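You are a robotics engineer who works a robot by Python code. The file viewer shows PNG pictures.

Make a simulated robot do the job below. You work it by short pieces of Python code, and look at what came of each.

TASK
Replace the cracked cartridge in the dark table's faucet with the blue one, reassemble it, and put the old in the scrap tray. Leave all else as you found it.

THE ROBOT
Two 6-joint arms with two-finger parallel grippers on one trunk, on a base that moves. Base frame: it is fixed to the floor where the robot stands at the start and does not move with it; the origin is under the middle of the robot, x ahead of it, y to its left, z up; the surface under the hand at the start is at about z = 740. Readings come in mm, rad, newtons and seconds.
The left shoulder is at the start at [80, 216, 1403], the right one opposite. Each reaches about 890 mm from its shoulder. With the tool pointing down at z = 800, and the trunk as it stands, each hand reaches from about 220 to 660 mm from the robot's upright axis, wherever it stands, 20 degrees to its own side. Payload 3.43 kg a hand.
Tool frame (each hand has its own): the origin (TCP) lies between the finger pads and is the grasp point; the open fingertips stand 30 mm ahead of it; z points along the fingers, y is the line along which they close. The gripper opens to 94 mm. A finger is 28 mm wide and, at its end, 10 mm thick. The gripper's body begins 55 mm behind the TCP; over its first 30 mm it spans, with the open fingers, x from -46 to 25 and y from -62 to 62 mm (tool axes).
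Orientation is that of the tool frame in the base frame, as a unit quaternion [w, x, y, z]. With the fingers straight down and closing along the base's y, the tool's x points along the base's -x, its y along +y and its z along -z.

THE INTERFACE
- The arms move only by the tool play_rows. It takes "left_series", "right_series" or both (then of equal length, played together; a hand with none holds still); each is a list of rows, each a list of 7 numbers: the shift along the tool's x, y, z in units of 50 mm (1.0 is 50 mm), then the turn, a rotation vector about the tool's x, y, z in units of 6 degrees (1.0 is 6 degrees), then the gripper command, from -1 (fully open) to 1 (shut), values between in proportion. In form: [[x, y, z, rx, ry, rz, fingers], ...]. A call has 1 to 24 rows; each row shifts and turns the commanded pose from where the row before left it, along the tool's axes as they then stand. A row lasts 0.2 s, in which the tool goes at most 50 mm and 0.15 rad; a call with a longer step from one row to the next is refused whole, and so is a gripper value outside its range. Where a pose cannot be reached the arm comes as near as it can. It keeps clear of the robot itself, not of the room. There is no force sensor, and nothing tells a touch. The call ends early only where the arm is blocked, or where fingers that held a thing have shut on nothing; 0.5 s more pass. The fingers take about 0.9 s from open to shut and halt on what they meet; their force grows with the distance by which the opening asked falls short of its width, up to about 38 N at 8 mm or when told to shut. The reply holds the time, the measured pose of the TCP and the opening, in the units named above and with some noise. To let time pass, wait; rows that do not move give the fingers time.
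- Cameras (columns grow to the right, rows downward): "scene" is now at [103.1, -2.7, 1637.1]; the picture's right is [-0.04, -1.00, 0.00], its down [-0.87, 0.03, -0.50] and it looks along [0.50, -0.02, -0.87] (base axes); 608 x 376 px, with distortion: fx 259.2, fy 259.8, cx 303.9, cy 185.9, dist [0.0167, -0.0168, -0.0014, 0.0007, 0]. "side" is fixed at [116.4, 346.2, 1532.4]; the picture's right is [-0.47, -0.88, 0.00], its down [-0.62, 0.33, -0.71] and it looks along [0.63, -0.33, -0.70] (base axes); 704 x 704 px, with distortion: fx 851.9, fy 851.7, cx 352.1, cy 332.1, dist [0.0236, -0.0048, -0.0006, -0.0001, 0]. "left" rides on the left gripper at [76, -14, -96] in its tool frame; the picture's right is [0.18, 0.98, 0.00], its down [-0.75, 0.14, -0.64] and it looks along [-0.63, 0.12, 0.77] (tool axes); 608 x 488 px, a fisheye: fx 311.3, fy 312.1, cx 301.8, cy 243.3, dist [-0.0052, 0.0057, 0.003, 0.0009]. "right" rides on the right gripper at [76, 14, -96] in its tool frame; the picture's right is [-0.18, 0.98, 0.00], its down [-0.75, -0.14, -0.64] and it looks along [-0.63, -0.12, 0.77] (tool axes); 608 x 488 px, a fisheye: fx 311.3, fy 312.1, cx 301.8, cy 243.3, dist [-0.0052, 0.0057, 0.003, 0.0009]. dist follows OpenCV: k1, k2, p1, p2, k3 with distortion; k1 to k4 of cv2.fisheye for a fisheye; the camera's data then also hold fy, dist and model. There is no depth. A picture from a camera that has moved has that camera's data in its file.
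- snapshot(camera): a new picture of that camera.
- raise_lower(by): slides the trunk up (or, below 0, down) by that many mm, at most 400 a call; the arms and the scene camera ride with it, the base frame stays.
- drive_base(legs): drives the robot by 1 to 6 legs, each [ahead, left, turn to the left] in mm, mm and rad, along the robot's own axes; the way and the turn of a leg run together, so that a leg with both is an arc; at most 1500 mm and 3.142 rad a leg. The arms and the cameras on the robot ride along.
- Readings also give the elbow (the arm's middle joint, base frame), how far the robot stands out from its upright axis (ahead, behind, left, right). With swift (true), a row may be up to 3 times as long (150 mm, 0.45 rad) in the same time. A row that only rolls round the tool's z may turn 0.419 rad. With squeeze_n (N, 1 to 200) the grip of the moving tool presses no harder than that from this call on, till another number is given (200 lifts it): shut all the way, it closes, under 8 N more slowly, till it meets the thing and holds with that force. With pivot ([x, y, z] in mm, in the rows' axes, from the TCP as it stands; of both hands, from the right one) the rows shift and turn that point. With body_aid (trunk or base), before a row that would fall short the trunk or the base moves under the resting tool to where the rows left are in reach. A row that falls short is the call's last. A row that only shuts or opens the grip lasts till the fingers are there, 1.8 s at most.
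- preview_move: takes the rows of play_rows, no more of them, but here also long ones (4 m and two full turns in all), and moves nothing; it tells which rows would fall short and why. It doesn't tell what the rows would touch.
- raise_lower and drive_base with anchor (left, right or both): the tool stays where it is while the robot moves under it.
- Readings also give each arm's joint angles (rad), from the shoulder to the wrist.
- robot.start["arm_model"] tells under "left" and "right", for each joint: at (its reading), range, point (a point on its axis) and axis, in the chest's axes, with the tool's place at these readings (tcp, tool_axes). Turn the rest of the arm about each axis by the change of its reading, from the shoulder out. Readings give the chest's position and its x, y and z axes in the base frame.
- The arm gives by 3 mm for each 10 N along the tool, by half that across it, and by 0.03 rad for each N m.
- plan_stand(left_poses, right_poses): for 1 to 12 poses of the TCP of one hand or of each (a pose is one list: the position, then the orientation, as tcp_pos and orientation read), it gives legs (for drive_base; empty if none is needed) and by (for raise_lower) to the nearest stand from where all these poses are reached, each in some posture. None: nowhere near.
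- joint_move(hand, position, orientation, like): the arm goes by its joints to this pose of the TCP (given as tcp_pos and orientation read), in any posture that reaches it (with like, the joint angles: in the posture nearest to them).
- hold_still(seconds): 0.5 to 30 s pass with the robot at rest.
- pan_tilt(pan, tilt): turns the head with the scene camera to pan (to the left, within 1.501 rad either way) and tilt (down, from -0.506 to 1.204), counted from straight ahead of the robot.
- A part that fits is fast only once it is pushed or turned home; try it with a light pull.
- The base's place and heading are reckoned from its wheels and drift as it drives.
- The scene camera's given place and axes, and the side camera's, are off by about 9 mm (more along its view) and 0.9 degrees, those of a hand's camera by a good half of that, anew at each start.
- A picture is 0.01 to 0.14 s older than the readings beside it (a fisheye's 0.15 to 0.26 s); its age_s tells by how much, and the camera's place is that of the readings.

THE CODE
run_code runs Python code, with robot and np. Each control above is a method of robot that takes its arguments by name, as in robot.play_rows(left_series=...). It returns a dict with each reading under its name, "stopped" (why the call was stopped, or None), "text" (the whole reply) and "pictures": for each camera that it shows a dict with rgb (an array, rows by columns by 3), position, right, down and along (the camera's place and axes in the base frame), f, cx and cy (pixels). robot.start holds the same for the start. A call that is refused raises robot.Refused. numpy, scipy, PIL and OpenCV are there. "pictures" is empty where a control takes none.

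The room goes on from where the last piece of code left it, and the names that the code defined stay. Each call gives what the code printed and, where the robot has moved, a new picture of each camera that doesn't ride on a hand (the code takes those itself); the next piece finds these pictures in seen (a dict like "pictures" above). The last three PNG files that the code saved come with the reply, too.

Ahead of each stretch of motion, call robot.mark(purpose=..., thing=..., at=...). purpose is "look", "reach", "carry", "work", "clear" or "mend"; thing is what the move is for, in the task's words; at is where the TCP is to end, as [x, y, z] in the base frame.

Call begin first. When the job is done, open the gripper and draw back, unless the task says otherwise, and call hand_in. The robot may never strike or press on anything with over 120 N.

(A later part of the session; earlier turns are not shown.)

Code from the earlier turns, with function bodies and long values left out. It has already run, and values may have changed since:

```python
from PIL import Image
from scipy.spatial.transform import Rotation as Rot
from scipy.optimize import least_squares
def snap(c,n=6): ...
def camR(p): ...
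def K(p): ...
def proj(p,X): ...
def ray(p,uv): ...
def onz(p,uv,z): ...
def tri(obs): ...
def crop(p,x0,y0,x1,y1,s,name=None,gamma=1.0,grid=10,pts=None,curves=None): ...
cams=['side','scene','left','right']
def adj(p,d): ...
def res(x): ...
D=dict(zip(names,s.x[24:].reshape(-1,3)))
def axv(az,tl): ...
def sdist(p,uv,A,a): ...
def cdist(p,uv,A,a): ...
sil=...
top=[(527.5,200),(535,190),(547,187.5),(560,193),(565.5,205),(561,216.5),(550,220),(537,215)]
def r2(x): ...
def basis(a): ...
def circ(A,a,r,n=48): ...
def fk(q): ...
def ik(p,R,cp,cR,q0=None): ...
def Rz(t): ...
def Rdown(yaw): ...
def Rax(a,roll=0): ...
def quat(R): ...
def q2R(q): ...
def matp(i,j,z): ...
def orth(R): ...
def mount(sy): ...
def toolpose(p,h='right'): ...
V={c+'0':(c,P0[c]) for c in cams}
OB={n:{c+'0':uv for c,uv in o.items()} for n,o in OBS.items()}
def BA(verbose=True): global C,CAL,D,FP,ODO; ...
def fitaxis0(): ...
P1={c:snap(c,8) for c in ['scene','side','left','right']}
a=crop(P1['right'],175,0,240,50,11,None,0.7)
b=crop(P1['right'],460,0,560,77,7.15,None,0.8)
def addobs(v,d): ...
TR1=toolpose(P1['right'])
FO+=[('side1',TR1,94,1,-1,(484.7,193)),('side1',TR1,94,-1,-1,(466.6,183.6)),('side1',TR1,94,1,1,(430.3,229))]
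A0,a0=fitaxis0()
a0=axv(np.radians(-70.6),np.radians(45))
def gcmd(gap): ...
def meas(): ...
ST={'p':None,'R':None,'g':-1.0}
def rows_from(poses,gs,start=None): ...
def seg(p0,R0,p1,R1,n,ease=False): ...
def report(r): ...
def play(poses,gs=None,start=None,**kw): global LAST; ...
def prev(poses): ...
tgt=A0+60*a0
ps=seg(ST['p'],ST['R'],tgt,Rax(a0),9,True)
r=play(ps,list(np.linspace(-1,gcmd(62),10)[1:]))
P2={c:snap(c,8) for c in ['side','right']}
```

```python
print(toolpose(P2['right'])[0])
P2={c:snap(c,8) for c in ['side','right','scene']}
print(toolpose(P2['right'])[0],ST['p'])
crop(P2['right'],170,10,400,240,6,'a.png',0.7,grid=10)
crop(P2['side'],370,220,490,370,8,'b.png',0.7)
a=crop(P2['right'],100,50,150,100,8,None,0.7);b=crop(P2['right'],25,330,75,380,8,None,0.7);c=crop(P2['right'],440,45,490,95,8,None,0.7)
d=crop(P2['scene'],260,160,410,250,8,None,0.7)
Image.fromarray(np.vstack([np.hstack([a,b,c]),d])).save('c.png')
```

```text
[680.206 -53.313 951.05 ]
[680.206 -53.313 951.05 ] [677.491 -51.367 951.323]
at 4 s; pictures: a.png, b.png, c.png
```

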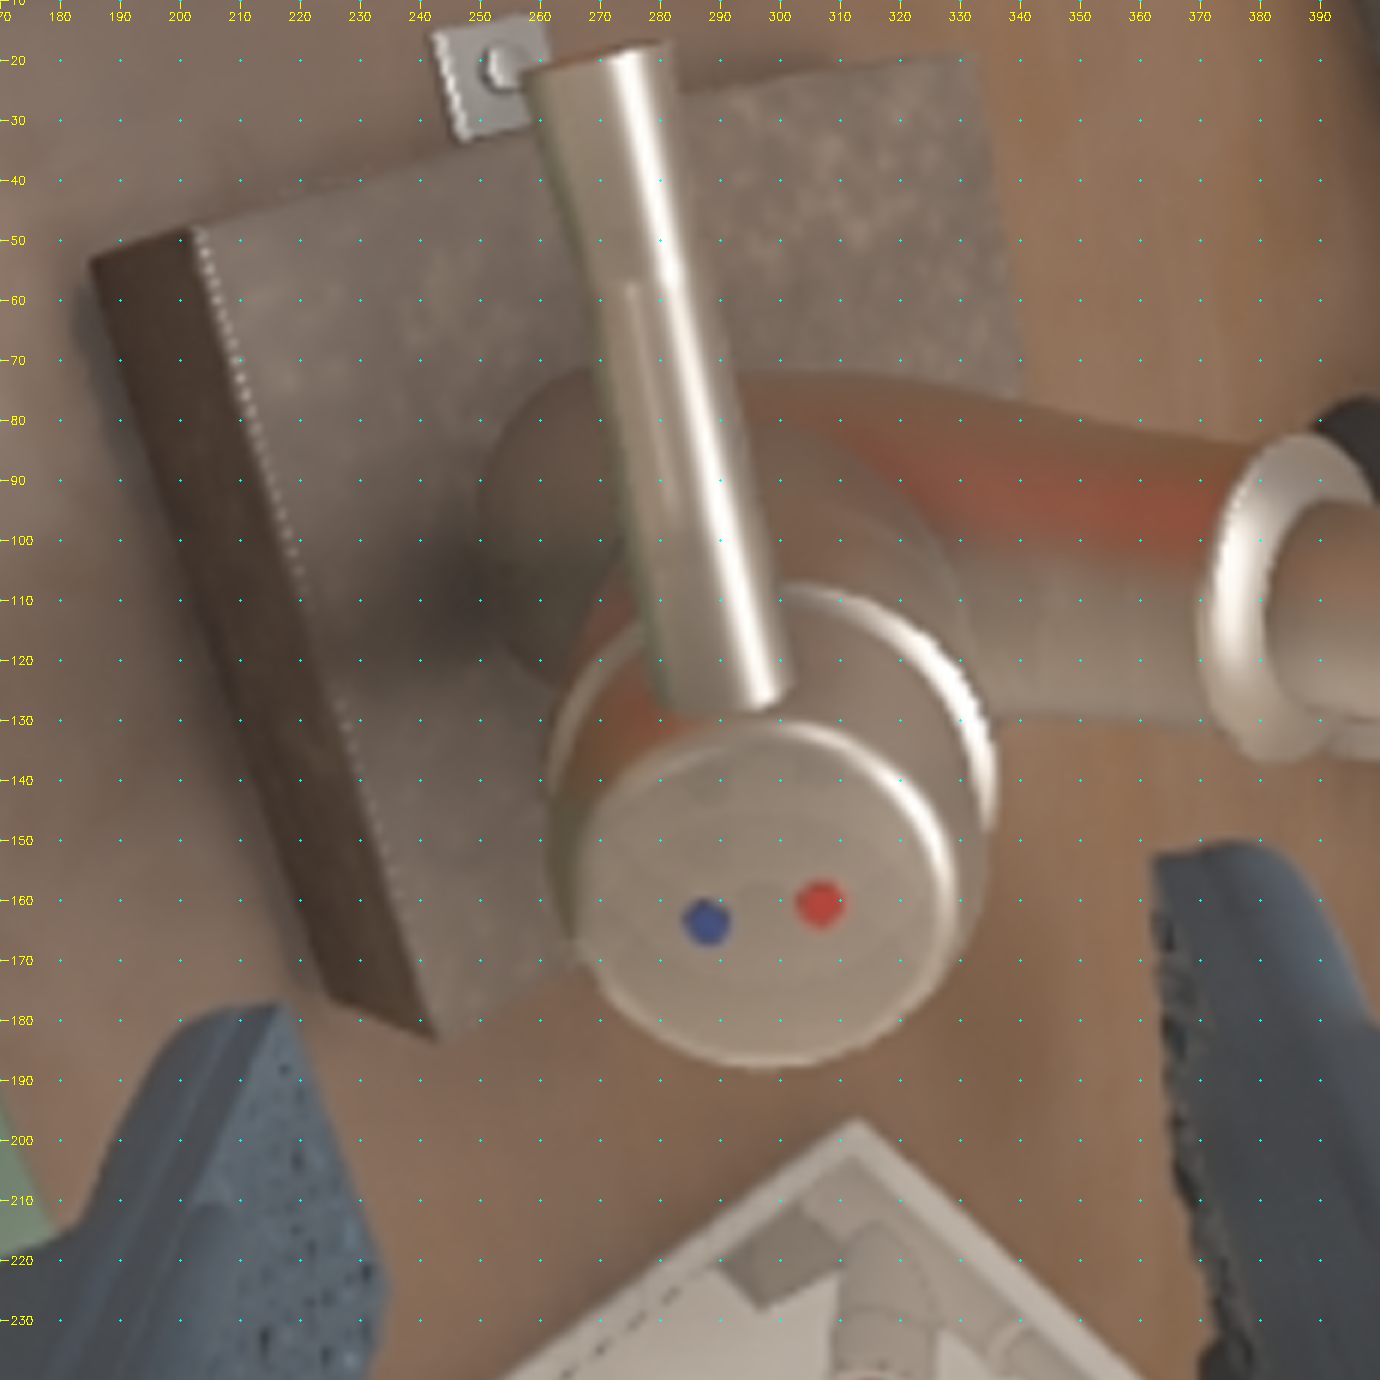

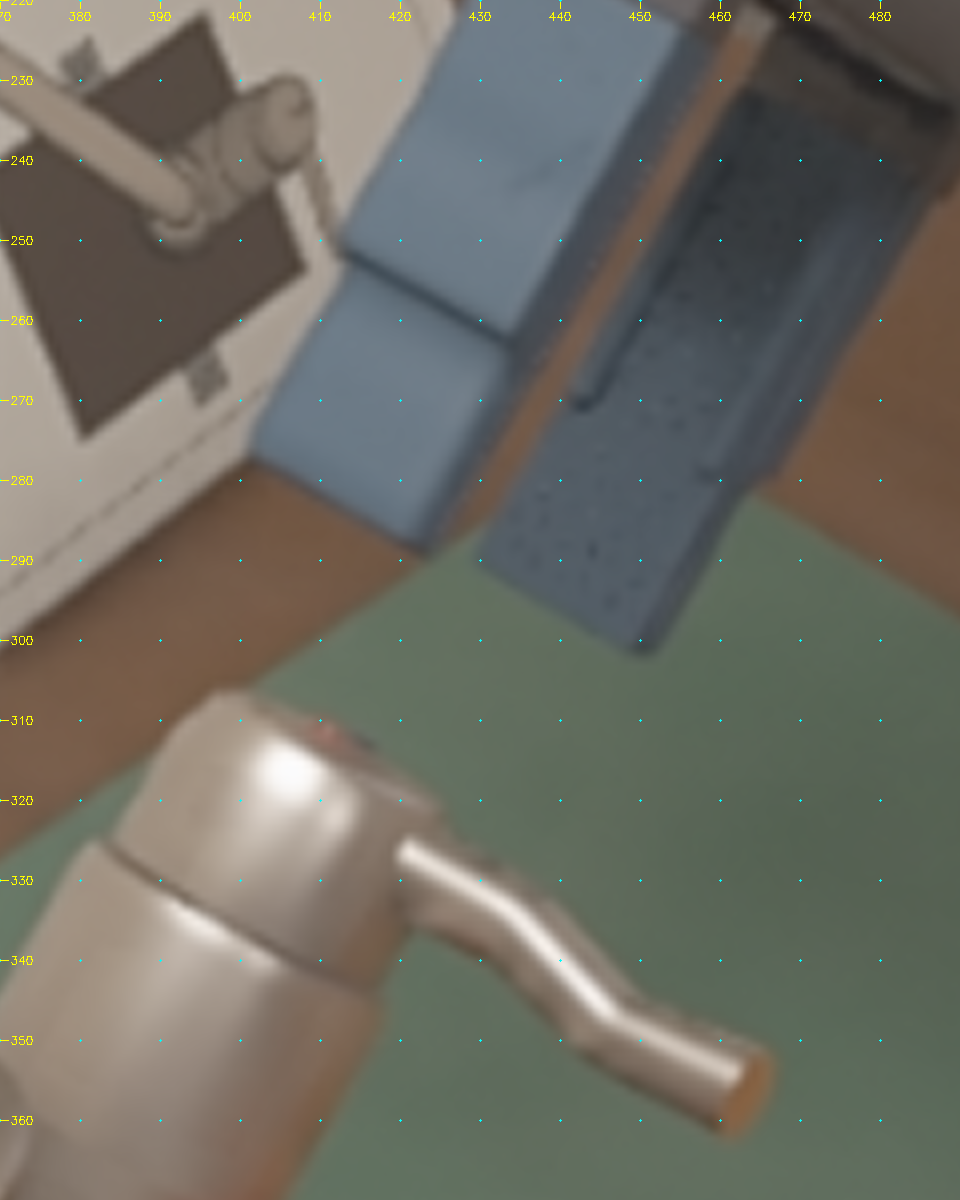

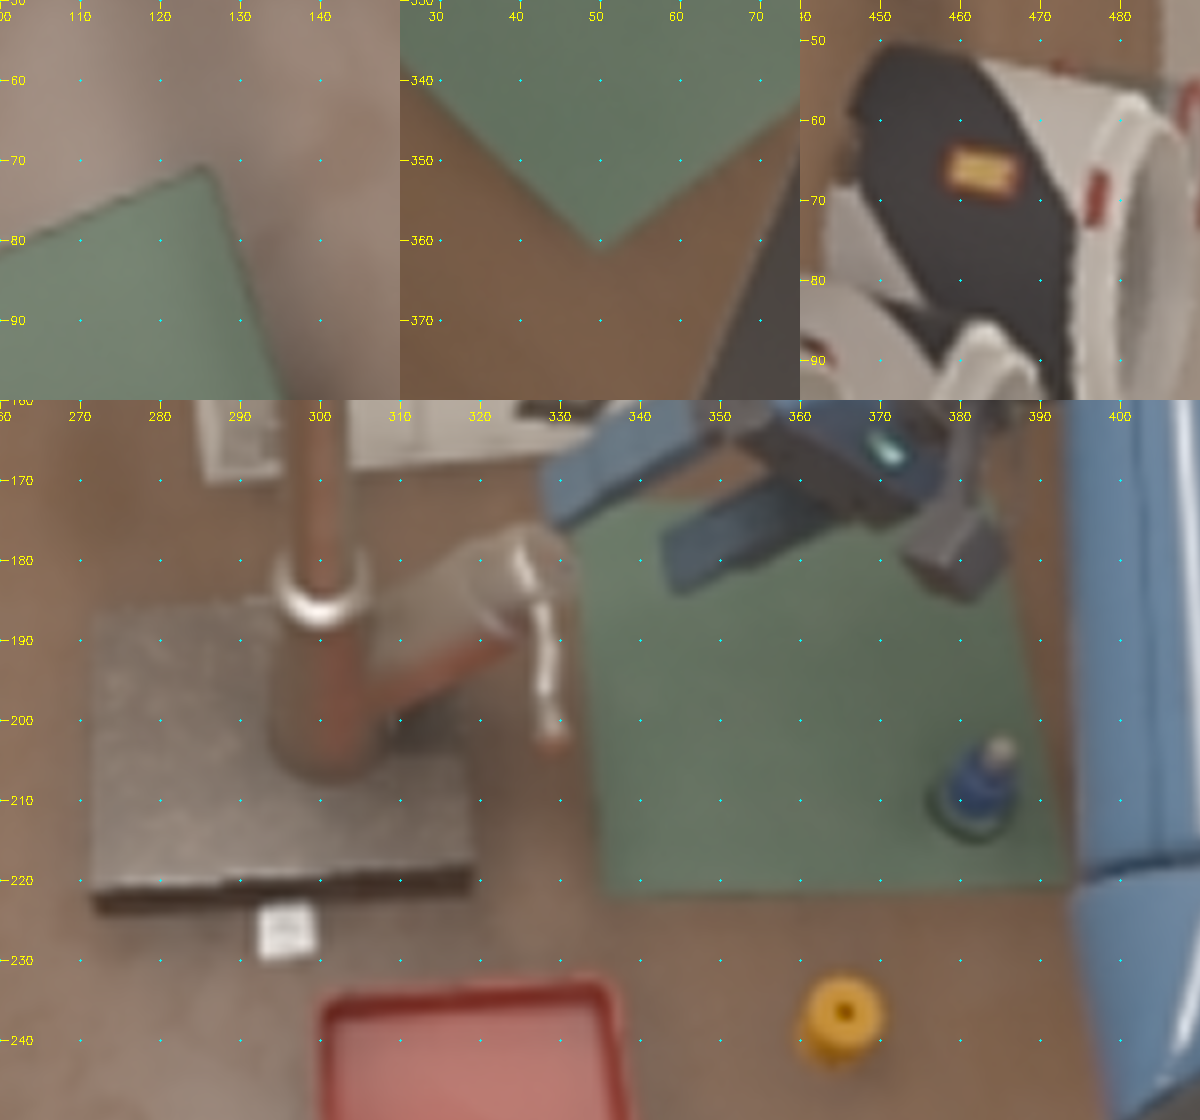

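```python
V['right2']=('right',P2['right']);V['side2']=('side',P2['side'])
addobs('right2',{'blue':(287.8,163.6),'red':(306.7,160.6),'matA':(126.3,70.3),'matC':(49.8,361.8),'bTNR':(202.8,47.3),'bBNR':(185,53),'bTFR':(243.8,184.2),'bTNL':(332.3,18.5),'cardBL':(312.6,196),'lever':(269.3,19.3),'y3':(462.8,66.4),'r3':(477.2,69.8)})
TR2=toolpose(P2['right'])
FO+=[('side2',TR2,62.4,-1,-1,(428.8,290.7)),('side2',TR2,62.4,1,-1,(448.5,302)),('side2',TR2,62.4,1,1,(423.8,289.8)),
('right2',TR2,62.4,1,1,(361.5,152.6)),('right2',TR2,62.4,1,-1,(217.5,176.8)),('right2',TR2,62.4,-1,-1,(235.5,224))]
# generic extra residuals: functions of (C, extra params)
SIL=[('side0',uv) for uv in sil['side']]+[('right0',uv) for uv in sil['right']]
def blob(p,uv,col,rad=7):
    im=p['rgb'];x0,y0=int(uv[0])-rad,int(uv[1])-rad;w=im[y0:y0+2*rad+2,x0:x0+2*rad+2]
    f=(w[...,0]-w[...,1]) if col=='r' else (w[...,2]-w[...,0]); f=f-np.median(f); f=np.clip(f-0.3*f.max(),0,0.4*f.max())
    yy,xx=np.mgrid[:f.shape[0],:f.shape[1]];return (x0+(f*xx).sum()/f.sum(),y0+(f*yy).sum()/f.sum())
for v in ['right0','right1','right2']:
    for n in ['red','blue']:
        b=blob(V[v][1],OB[n][v],n[0],6);print(v,n,OB[n][v],np.round(b,2));OB[n][v]=b
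VS={'right1':(1.5,0.002),'scene1':(1.5,0.002)}
def BA(verbose=True,show=None):
    global D,CAL,C,FP,ODO
    names=list(OB); pv=[v for v in V if V[v][0]!='side']
    X0=np.array([D[n] if n in D else tri([(V[v][1],uv) for v,uv in OB[n].items()])[0] for n in names])
    o=30+6*len(pv)
    def views(x):
        C={};Cn={}
        for v,(c,p) in V.items():
            i=cams.index(c); q=adj(p,x[6*i:6*i+6])
            if v.endswith('0') and v[-2].isalpha() and c!='side':
                Q=Rz(x[29]); q['position']=Q@(q['position']-[600,0,0])+[600+x[27],x[28],0]
                for k in('right','down','along'): q[k]=Q@q[k]
            Cn[v]=q
            if v in pv: j=30+6*pv.index(v); q=adj(q,x[j:j+6])
            C[v]=q
        return C,Cn
    byv={v:[(names.index(n),OB[n][v]) for n in names if v in OB[n]] for v in V}
    def res(x,lab=None):
        r=[];C,Cn=views(x)
        for i,c in enumerate(cams):
            d=x[6*i:6*i+6]; s=1 if i<2 else .6
            r+=list(d[:3]/(np.array([5,5,10])*s))+list(d[3:]/(0.009*s))
        for k,v in enumerate(pv):
            sp,sr=VS.get(v,(0.3,0.001)); r+=list(x[30+6*k:33+6*k]/sp)+list(x[33+6*k:36+6*k]/sr)
        w,dg,L=x[24:27]; r+=[(w-14)/.5,dg/.5,(L-30)/.5,x[27]/5,x[28]/5,x[29]/.01]
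        X=x[o:].reshape(-1,3); D=dict(zip(names,X))
        for v,l in byv.items():
            if not l: continue
            e=proj(C[v],X[[i for i,_ in l]])-np.array([uv for _,uv in l]); r+=list(e.ravel()/0.4)
            if lab is not None: lab+=[(names[i],v,ee) for (i,_),ee in zip(l,e)]
        for v,(p,R),g,sx,sy,uv in FO:
            Y=p+R@[sx*w,sy*(g/2+dg),L]
            if v.endswith('0') and v[-2].isalpha(): Y=Rz(x[29])@(Y-[600,0,0])+[600+x[27],x[28],0]
            e=proj(Cn[v],Y)[0]-uv; r+=list(e/(1.5 if v=='side1' else 0.6))
            if lab is not None: lab.append((f'finger{sx}{sy}',v,e))
        r+=[(D['matA'][2]-D[k][2])/.2 for k in('matB','matC','matD')]+[(D['bTNR'][2]-D[k][2])/.2 for k in('bTNL','bTFR','bTFL')]+[(D['bBNR'][2]-D['bBNL'][2])/.3,(D['matA'][2]-D['bBNL'][2]-2)/1]
        r+=[(D['matB']-D['matA'])@(D['matD']-D['matA'])/210/.3,*((D['matA']+D['matC']-D['matB']-D['matD'])[:2]/.3),(D['bTNL']-D['bTNR'])@(D['bTFR']-D['bTNR'])/150/.3,*((D['bTNR']+D['bTFL']-D['bTNL']-D['bTFR'])[:2]/.3)]
        return np.array(r)
    s=least_squares(res,np.r_[np.concatenate([CAL[c] for c in cams]),FP,ODO,np.zeros(6*len(pv)),X0.ravel()],x_scale='jac',loss='soft_l1',f_scale=2,max_nfev=25)
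    C,_=views(s.x);CAL={c:s.x[6*i:6*i+6] for i,c in enumerate(cams)};FP=s.x[24:27];ODO=s.x[27:30]
    D=dict(zip(names,s.x[o:].reshape(-1,3)))
    sd=np.sqrt(np.diag(np.linalg.inv(s.jac.T@s.jac)))
    if verbose:
        print('cost',s.cost,'fing',FP,'odo',ODO)
        for i,c in enumerate(cams): print(c,CAL[c][:3],np.degrees(CAL[c][3:]),'+-',sd[6*i:6*i+3],np.degrees(sd[6*i+3:6*i+6]))
        for k,v in enumerate(pv): print(' ',v,s.x[30+6*k:33+6*k],np.degrees(s.x[33+6*k:36+6*k]))
        for i,n in enumerate(names):
            if show is None or n in show: print(n,D[n],'+-',sd[o+3*i:o+3+3*i])
        lab=[];res(s.x,lab);print([(n,v,e.round(1).tolist()) for n,v,e in lab if np.linalg.norm(e)>0.9])
import time;t=time.time();BA();print(time.time()-t)
for a,b in [('matA','matB'),('matB','matC'),('bTNL','bTNR'),('bTNR','bTFR'),('red','blue')]:
    v=D[b]-D[a]; print(a,b,np.linalg.norm(v),np.degrees(np.arctan2(v[1],v[0])),np.degrees(np.arcsin(v[2]/np.linalg.norm(v))))
```

```text
right0 red (551.7, 207.4) [551.7 207.7]
right0 blue (540, 205.4) [540.1  205.56]
right1 red (508.5, 33.9) [508.5   34.06]
right1 blue (491.3, 32.2) [491.23  32.23]
right2 red (306.7, 160.6) [306.98 160.78]
right2 blue (287.8, 163.6) [287.92 164.  ]
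cost 65.85391694370719 fing [13.769  1.043 29.557] odo [-1.062  1.051  0.001]
side [-1.496  6.827 -5.051] [ 0.266 -0.176 -0.163] +- [1.928 1.824 1.223] [0.112 0.121 0.11 ]
scene [-6.03  -3.911 25.088] [ 0.108 -1.03  -0.212] +- [3.12  3.105 2.16 ] [0.19  0.185 0.104]
left [0.939 2.189 1.647] [-0.11  -0.231 -0.199] +- [0.396 0.538 0.767] [0.154 0.125 0.084]
right [3.728 1.227 6.598] [-0.498  0.198 -0.508] +- [0.295 0.466 0.683] [0.121 0.102 0.079]
  scene0 [-0.019  0.004  0.015] [-0.011 -0.006 -0.011]
  left0 [ 0.082  0.009 -0.132] [-0.001  0.002 -0.008]
  right0 [ 0.329  0.009 -0.209] [0.002 0.09  0.048]
  right1 [-1.431  0.563  4.253] [0.014 0.05  0.185]
  scene1 [ 0.01  -0.429 -0.009] [ 0.049 -0.011  0.035]
  right2 [-0.225  0.242  0.049] [-0.041 -0.098 -0.14 ]
matA [604.313 -62.075 743.134] +- [0.56  0.619 0.866]
matB [ 664.797 -261.512  743.149] +- [0.756 0.801 0.891]
matC [ 864.633 -200.963  743.153] +- [0.945 0.802 0.879]
spool [ 566.846 -170.131  775.701] +- [0.656 0.685 1.104]
stem [ 692.069 -212.852  803.372] +- [0.655 0.683 1.052]
bolt [549.511  69.957 744.276] +- [0.694 0.674 0.938]
bTNR [589.149  -4.42  777.543] +- [0.56  0.582 0.745]
bBNR [589.066  -4.626 740.836] +- [0.617 0.631 0.875]
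bTFR [719.556  40.947 777.512] +- [0.648 0.608 0.757]
bTNL [533.736 153.787 777.595] +- [0.687 0.742 0.762]
bBNL [533.435 153.917 740.928] +- [0.803 0.777 0.877]
blue [667.741 -17.526 907.381] +- [0.421 0.516 0.653]
red [665.414 -10.472 914.341] +- [0.422 0.526 0.644]
lever [592.57  -30.566 902.223] +- [0.451 0.537 0.65 ]
ring [634.888  74.179 906.657] +- [1.055 0.833 1.17 ]
y1 [583.97  403.724 783.602] +- [1.465 0.922 2.186]
r1 [590.487 401.151 817.256] +- [1.462 0.895 2.047]
y3 [510.012 597.835 787.086] +- [1.421 2.443 2.134]
r3 [511.43  603.855 820.172] +- [1.399 2.541 2.015]
rod [385.964 616.771 768.159] +- [1.73  2.778 2.804]
matD [804.096  -1.548 743.106] +- [0.865 0.652 0.882]
bTFL [664.111 199.025 777.515] +- [0.82  0.788 0.767]
cardBR [ 922.243 -216.621  740.413] +- [2.341 1.471 2.695]
cardBL [768.519 179.126 743.315] +- [1.106 1.574 1.867]
[('finger-11', 'right0', [-0.4, -1.6]), ('finger11', 'side0', [-0.7, 1.1]), ('finger-1-1', 'side2', [0.1, -1.6]), ('finger1-1', 'side2', [-0.1, -1.4])]
4.109067916870117
matA matB 208.40697809272143 -73.12877775212922 0.004053827559513832
matB matC 208.80773754822965 16.85672100050895 0.0011905929055190197
bTNL bTNR 167.6313410148141 -70.69689680321099 -0.017554720249733716
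bTNR bTFR 138.07273011280955 19.182447986842696 -0.01280818621434206
red blue 10.179169370899368 -71.73717577387072 -43.13581268269502
at 4 s; pictures: none, as the robot has not moved
```

```python
TOP={'right0':top,'right1':[(471.8,28),(480,9.5),(497,4.3),(515,10),(526,22),(529.8,36),(525,53),(505,62.3),(487,57),(476,45)],
'right2':[(296,188),(310,186),(322,178),(329.3,160),(322,141),(310,132),(298,129.7),(280,135),(270,145),(265.5,160),(270,175),(282,185)]}
SLT={'right1':[(543.5,36),(540,19),(531,7),(538,54)],'right2':[(336.2,140),(332,123),(320,111),(305,106.7),(270,119),(263,130),(261,140)]}
def r2(x):
    A=x[:3];a=axv(x[3],x[4]);r=[]
    for v,uv in SIL: r.append(abs(sdist(C[v],uv,A,a))-x[5])
    for v in TOP:
        for uv in TOP[v]: r.append(cdist(C[v],uv,A-0.5*a,a)-x[6])
    for v in SLT:
        for uv in SLT[v]: r.append(cdist(C[v],uv,A+x[7]*a,a)-x[5])
    r+=list(proj(C['side0'],A)[0]-[412,313.7])
    n=np.cross(a,[0,0,1]);n/=np.linalg.norm(n); r.append((D['ring']-A)@n)
    r.append(np.degrees(x[3])+70.75)
    return r
s2=least_squares(r2,[*A0,np.radians(-71),.78,23,17,-27]);print(s2.x,np.degrees(s2.x[3:5]),np.array(s2.fun).round(1))
A0=s2.x[:3];a0=axv(np.radians(-70.8),np.radians(45));u0,v0=basis(a0)
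print('dots mid',Rax(a0).T@((D['red']+D['blue'])/2-A0),'lever',Rax(a0).T@(D['lever']-A0))
p,R=meas();print('A0 in tool',R.T@(A0-p))
cs=[(-.5,s2.x[6]),(-10,21),(s2.x[7],s2.x[5]),(-66,s2.x[5])]
crop(C['right2'],240,60,360,200,8,'a.png',0.8,curves=[proj(C['right2'],circ(A0+h*a0,a0,r)) for h,r in cs])
crop(C['side2'],350,260,480,400,8,'b.png',0.8,curves=[proj(C['side2'],circ(A0+h*a0,a0,r)) for h,r in cs+[(-25,21)]],pts=proj(C['side2'],p+np.array([[x,y,30] for x in(14,-14) for y in (31.2,-31.2)])@R.T))
```

```text
[666.204 -12.333 909.076  -1.227   0.786  23.219  17.256 -26.494] [-70.28   45.025] [-0.6  0.1 -0.2  0.2 -0.2 -0.1  0.8  0.3  0.3  0.8  0.5 -0.5 -1.   0.1  0.9 -0.1 -0.1 -0.  -1.1  0.3  0.3 -0.4 -0.4 -0.2 -0.2  0.1 -0.1  0.4  0.4  0.1  0.1
 -0.1 -0.4 -0.3  0.3  0.4  0.1 -0.1  0.2  0.6  0.6 -0.4 -0.2 -0.3 -0.3 -0.2  0.4  0.5 -0.2 -0.6 -0.4 -0.3 -0.4  0.4  0.3  0.5]
dots mid [ 0.195  0.063 -2.462] lever [75.534  0.101  9.793]
A0 in tool [-0.251  0.903 60.302]
at 4 s; pictures: a.png, b.png
```

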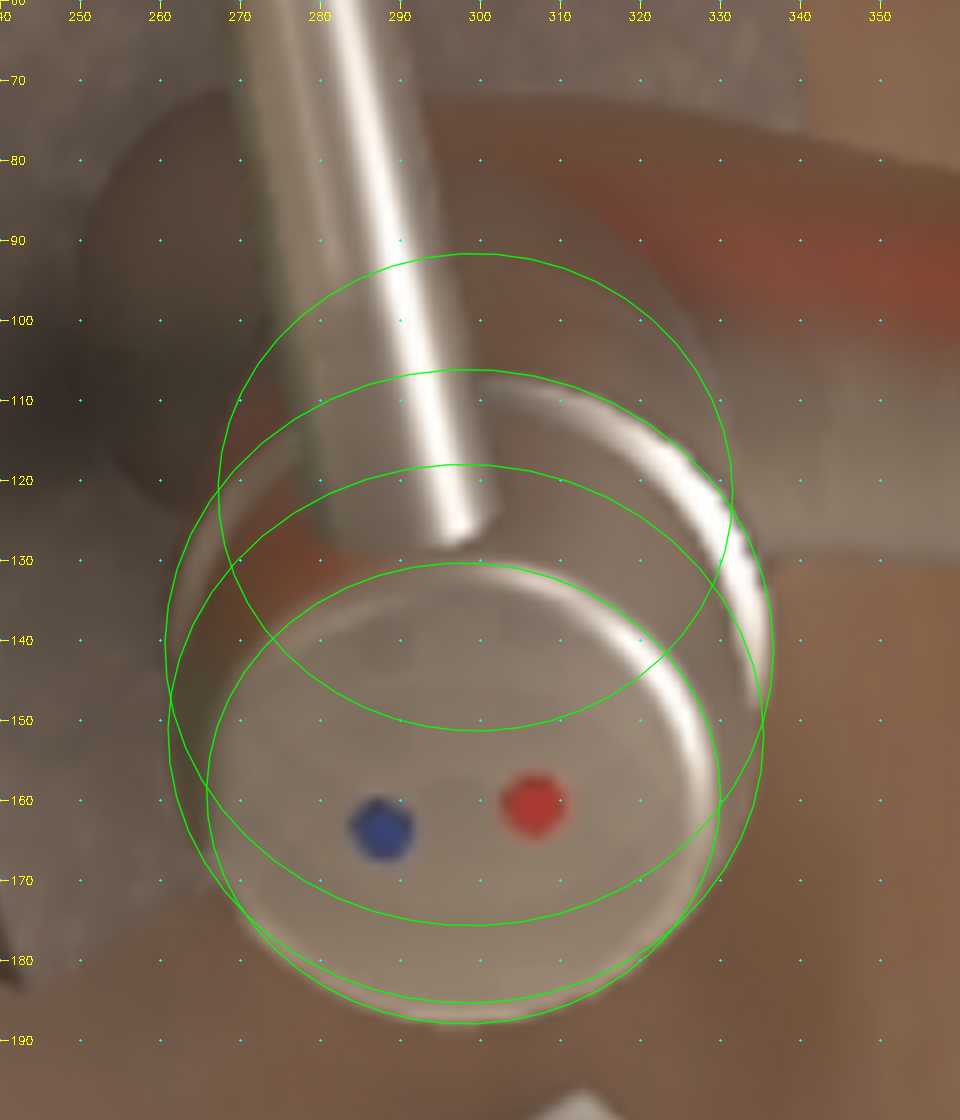

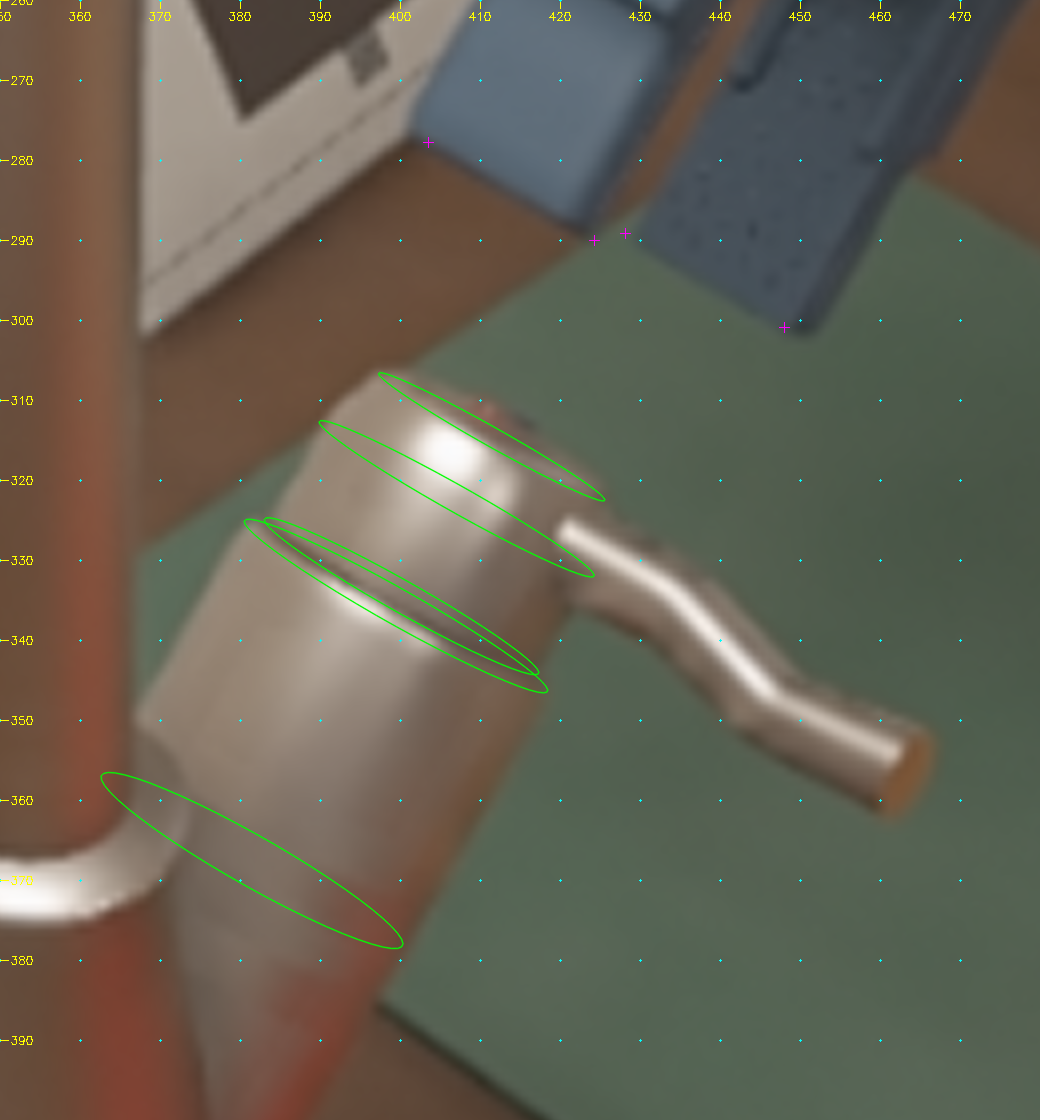

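```python
ST['p'],ST['R']=meas()
RA=Rax(a0)
r=play(seg(ST['p'],ST['R'],A0+8*a0,RA,5,True))
def look(n=6,cs=('side','right')):
    return {c:adj(snap(c,n),CAL[c]) for c in cs}
def show(L,curves=None,g=0.75,rb=(200,80,400,300),sb=(350,250,480,393)):
    cv_=lambda c:[proj(L[c],x) for x in curves] if curves else None
    a=crop(L['right'],*rb,1000/(rb[3]-rb[1]),'a.png',g,curves=cv_('right'))
    b=crop(L['side'],*sb,1000/(sb[3]-sb[1]),'b.png',g,curves=cv_('side'))
L3=look();show(L3,[circ(A0+h*a0,a0,r) for h,r in cs[:3:2]])
```

```text
t 6.1 stopped None gap 62.4 tcp [666.783 -15.65  914.879] err(tool) [0.544 1.754 1.547] rot [ 0.017  0.103 -0.4  ] | read err [-0.121  2.641  0.707] q [0.023, 0.319, 0.0, 1.333, 0.789, -1.67, 0.01] chest [124.6, -100.5, 1402.7]
at 6 s; pictures: scene, side, a.png, b.png
```

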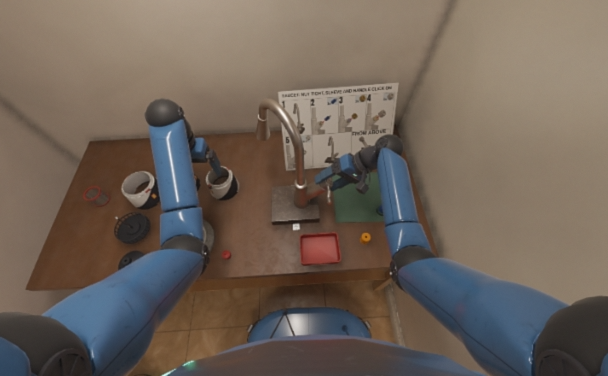

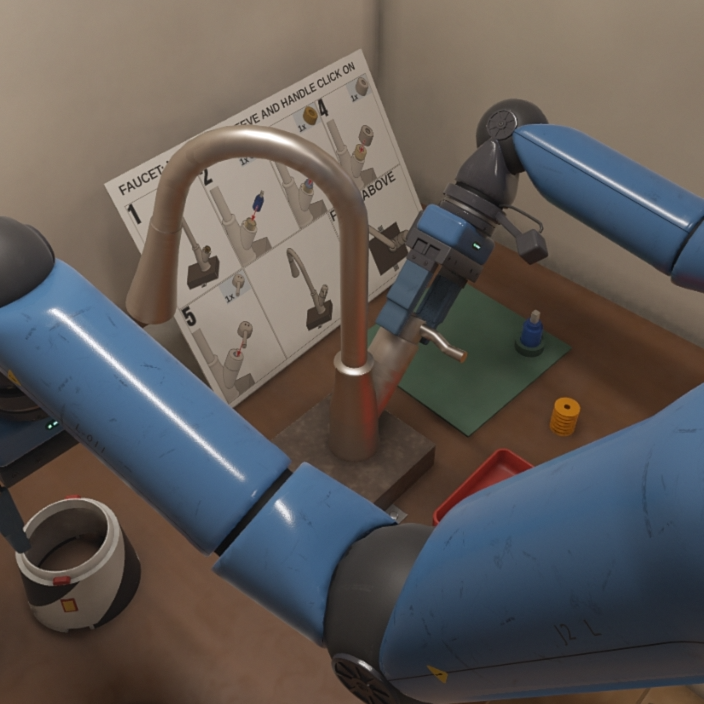

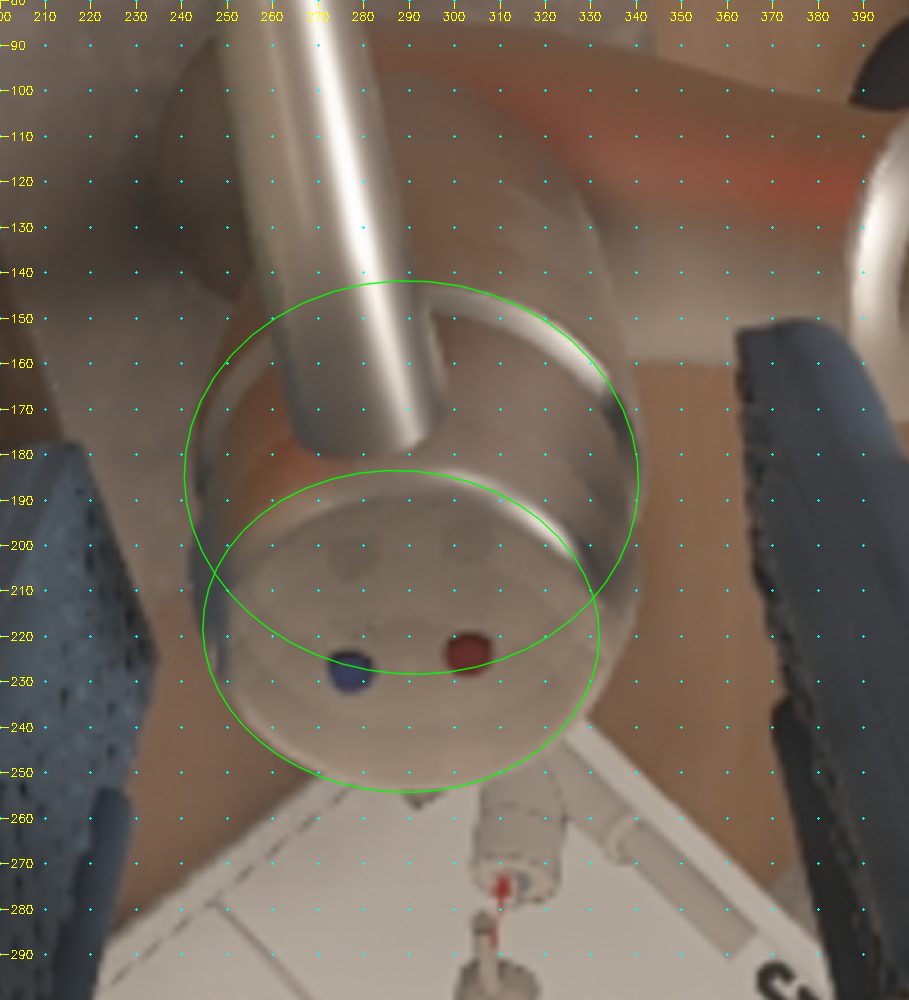

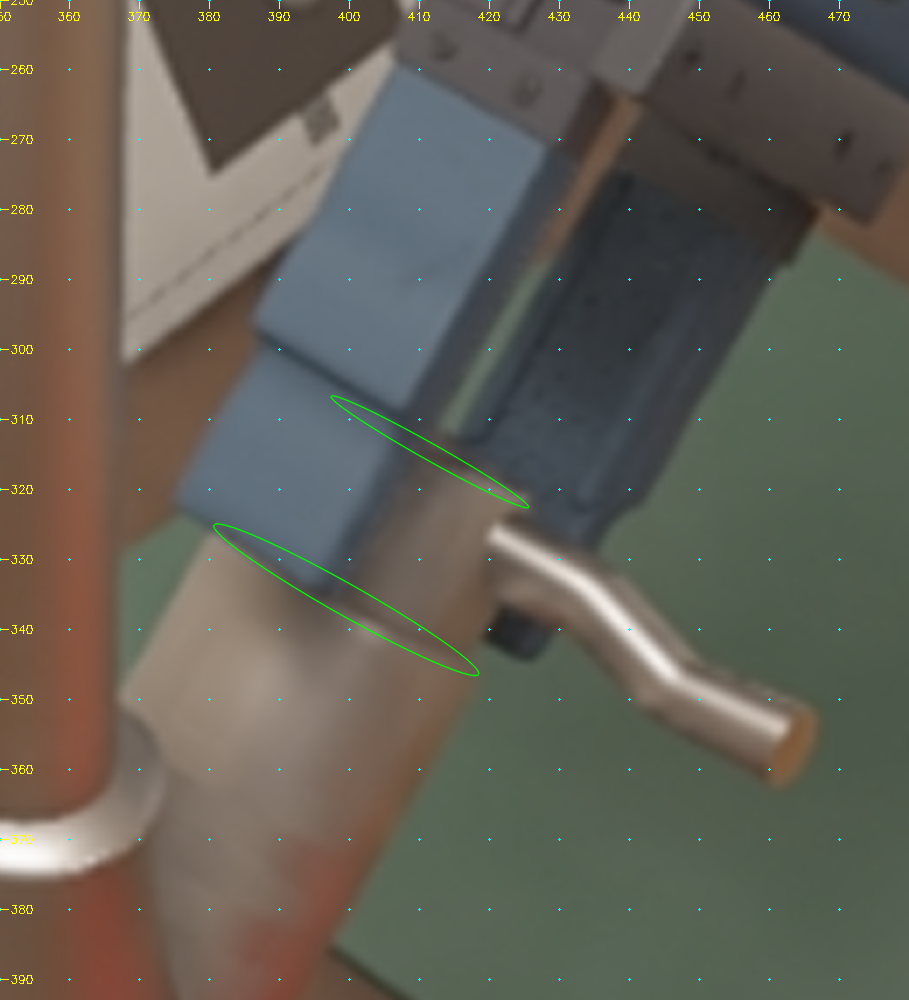

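```python
pm,Rm=TR2; pc,Rc=ps[-1]
ST['p'],ST['R']=pc+Rc@Rm.T@(ST['p']-pm),Rc@Rm.T@ST['R']
print(RA.T@(ST['p']-A0))
GH=A0+7.5*a0+RA@[0.5,0,0]
r=play([(GH,RA)]*3,[gcmd(54),1,1])
L4=look();show(L4,[circ(A0+h*a0,a0,r) for h,r in cs[:3:2]])
def rel():
    p,R=meas(); return RA.T@(p-A0),np.degrees(Rot.from_matrix(RA.T@R).as_rotvec())
print(rel());TH_grasp=meas()
```

```text
[ 2.058  2.092 -6.261]
t 7.4 stopped None gap 40.3 tcp [668.992 -18.101 914.924] err(tool) [-1.236 -0.365 -1.135] rot [-0.112  0.091  0.131] | read err [-2.349 -1.071 -0.676] q [0.03, 0.325, 0.0, 1.325, 0.792, -1.67, 0.012] chest [124.1, -100.0, 1402.8]
(array([-0.736, -0.365, -8.635]), array([-0.112,  0.091,  0.131]))
at 7 s; pictures: scene, side, a.png, b.png
```

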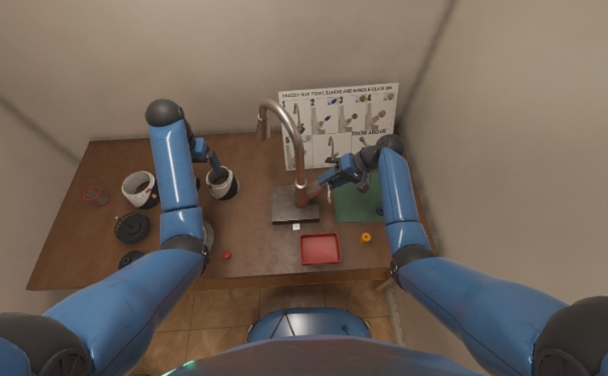

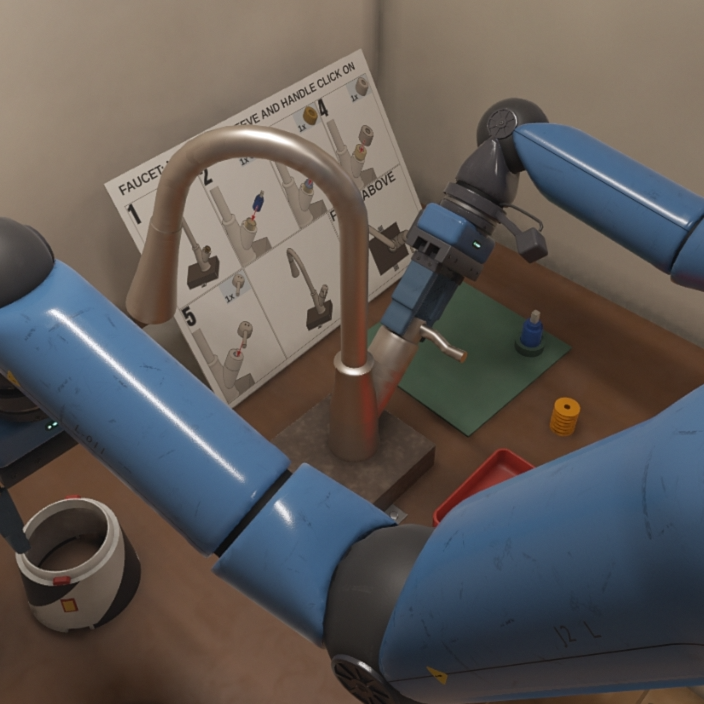

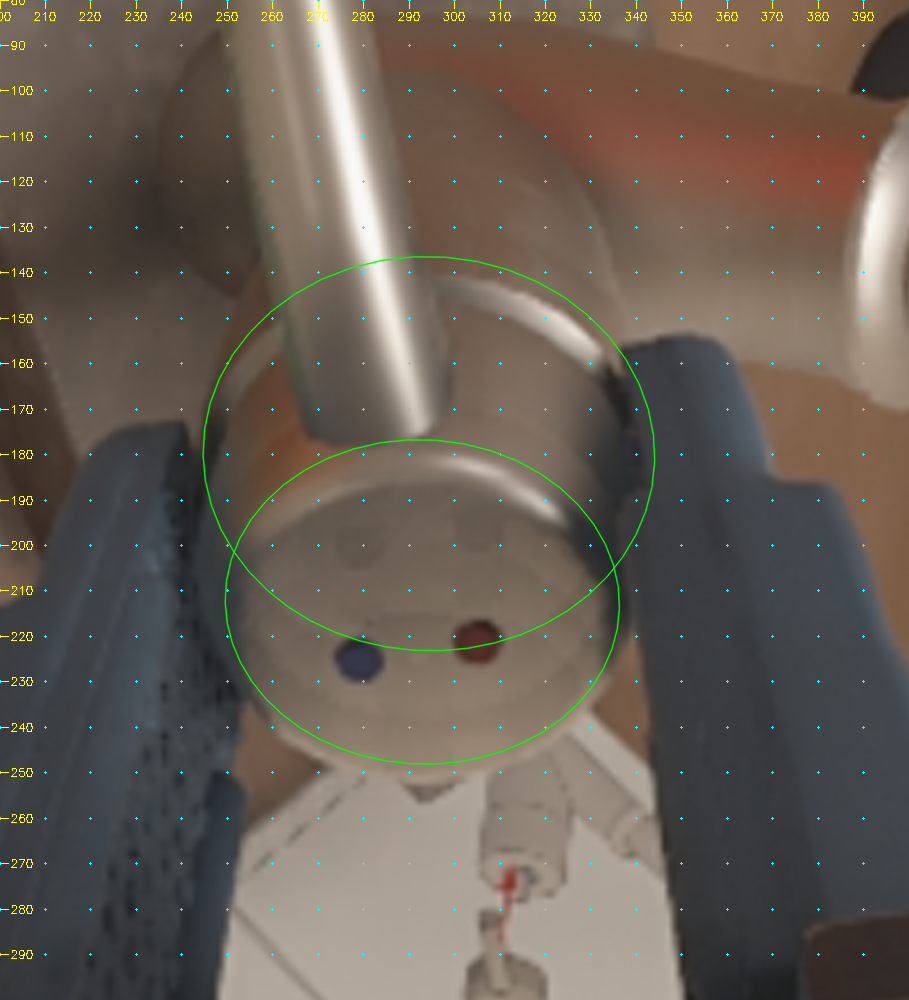

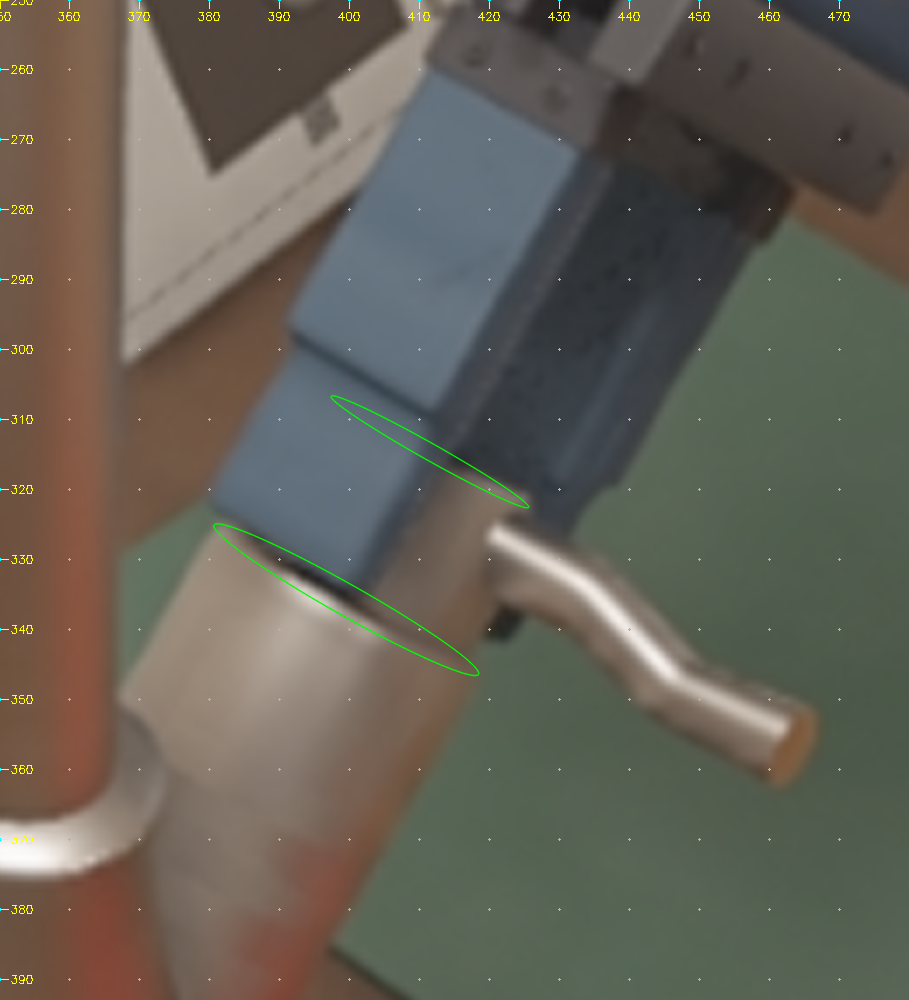

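```python
robot.mark(purpose='work',thing='faucet handle',at=(GH+38*a0).tolist())
r=play([(GH+d*a0,RA) for d in (3,7,11,16,23,31,38)])
L5=look();show(L5,None);print(rel())
```

```text
t 9.4 stopped None gap 40.5 tcp [677.855 -45.476 941.433] err(tool) [-0.603 -1.962 -2.221] rot [-0.268  0.068 -0.007] | read err [-1.924 -1.118 -0.906] q [0.089, 0.332, 0.0, 1.396, 0.801, -1.768, 0.028] chest [124.6, -100.5, 1402.7]
(array([ -0.103,  -1.962, -47.721]), array([-0.268,  0.068, -0.007]))
at 9 s; pictures: scene, side, a.png, b.png
```

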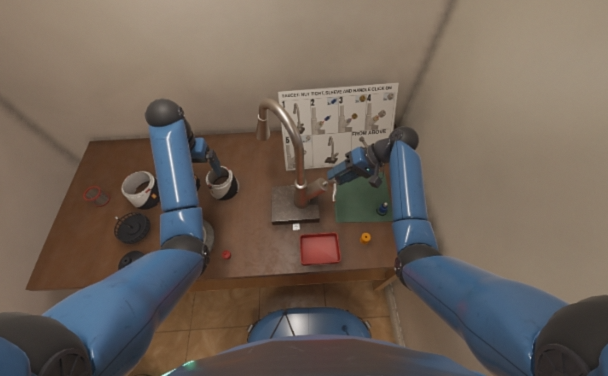

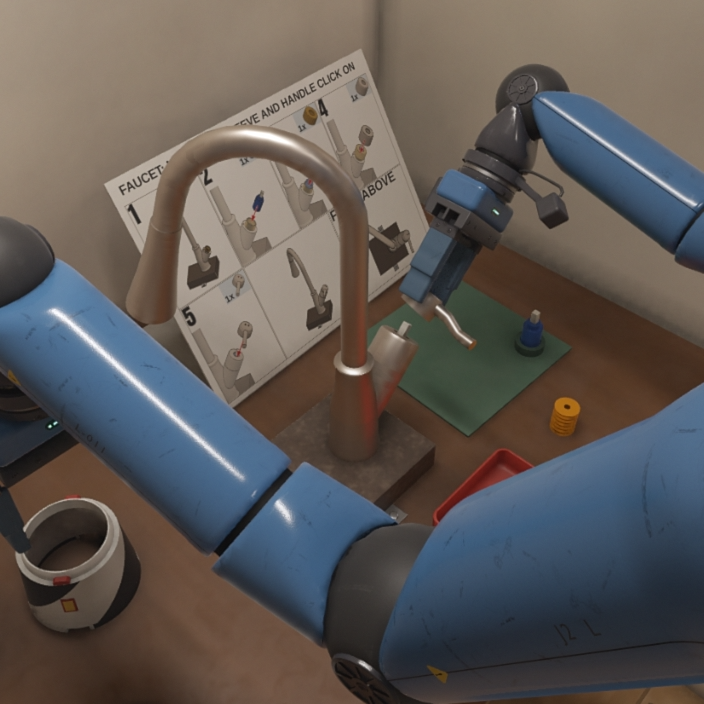

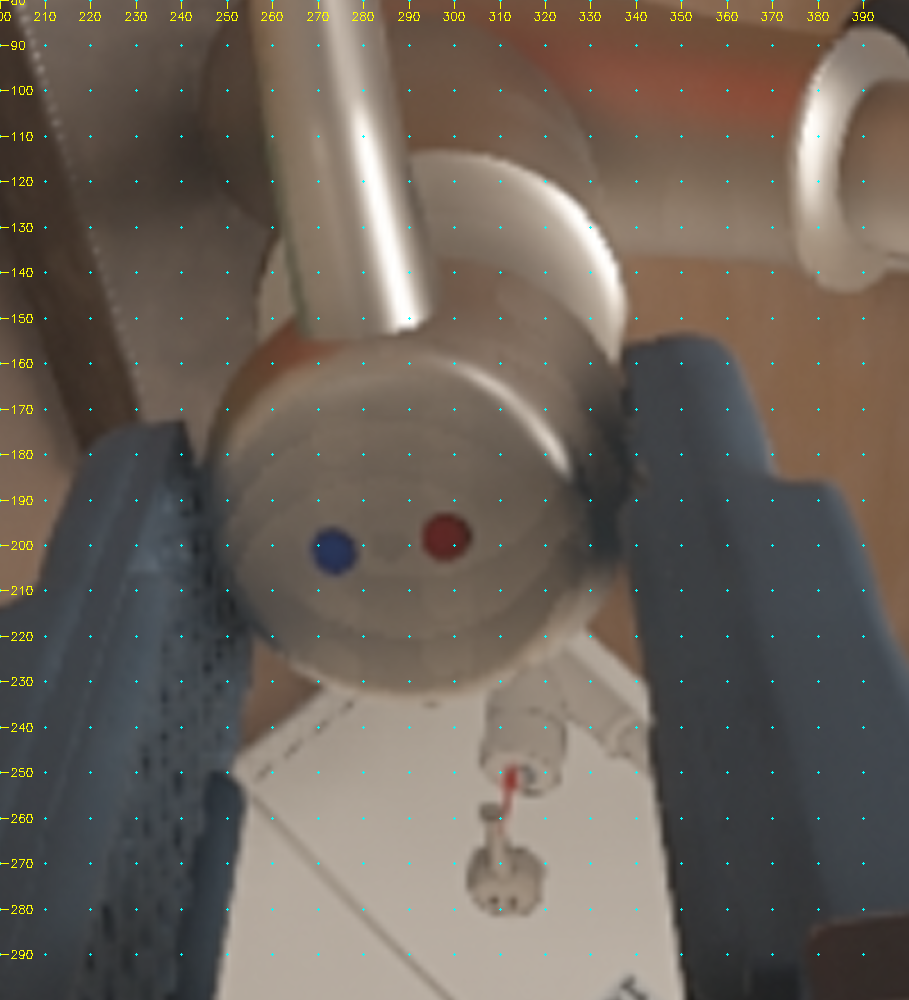

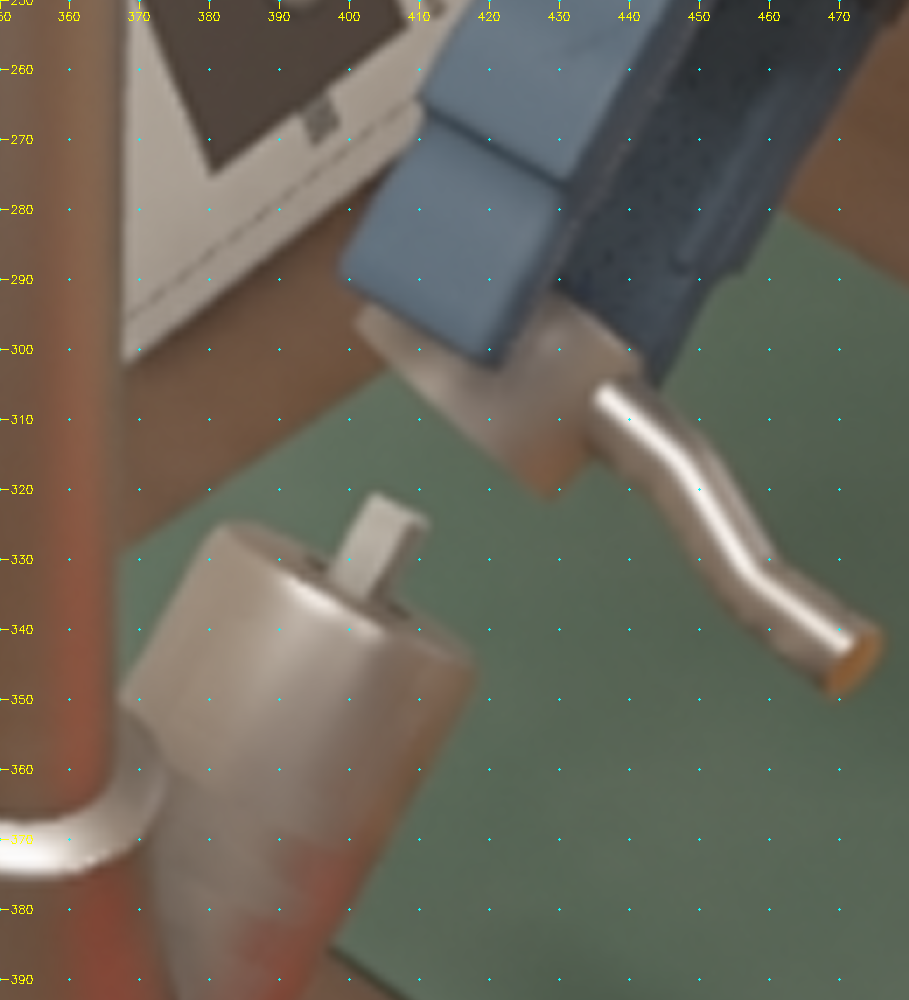

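```python
L5b=look()
HM={'blue':np.array([0.2,-5.05,-1.8]),'red':np.array([0.2,5.15,-1.8]),'lever':np.array([75.5,0.1,9.8])}
for L in (L4,L5,L5b):
    g=(279,225.5,305,221) if L is L4 else (273.5,201.3,298,198)
    print(blob(L['right'],g[:2],'b',8),blob(L['right'],g[2:],'r',8))
crop(L5b['right'],200,0,380,260,4,'a.png',0.75)
crop(L5b['side'],380,270,490,370,10,'b.png',0.75)
crop(L4['right'],200,0,380,260,4,'c.png',0.75)
```

```text
(np.float64(278.98734635961614), np.float64(225.34018657396757)) (np.float64(304.8028501915114), np.float64(222.08267497232148))
(np.float64(273.28739566630964), np.float64(201.41569097765765)) (np.float64(297.47081145184075), np.float64(198.216756974769))
(np.float64(273.27716702591573), np.float64(201.41280181068447)) (np.float64(297.50678979384844), np.float64(198.2292989623743))
at 9 s; pictures: a.png, b.png, c.png
```

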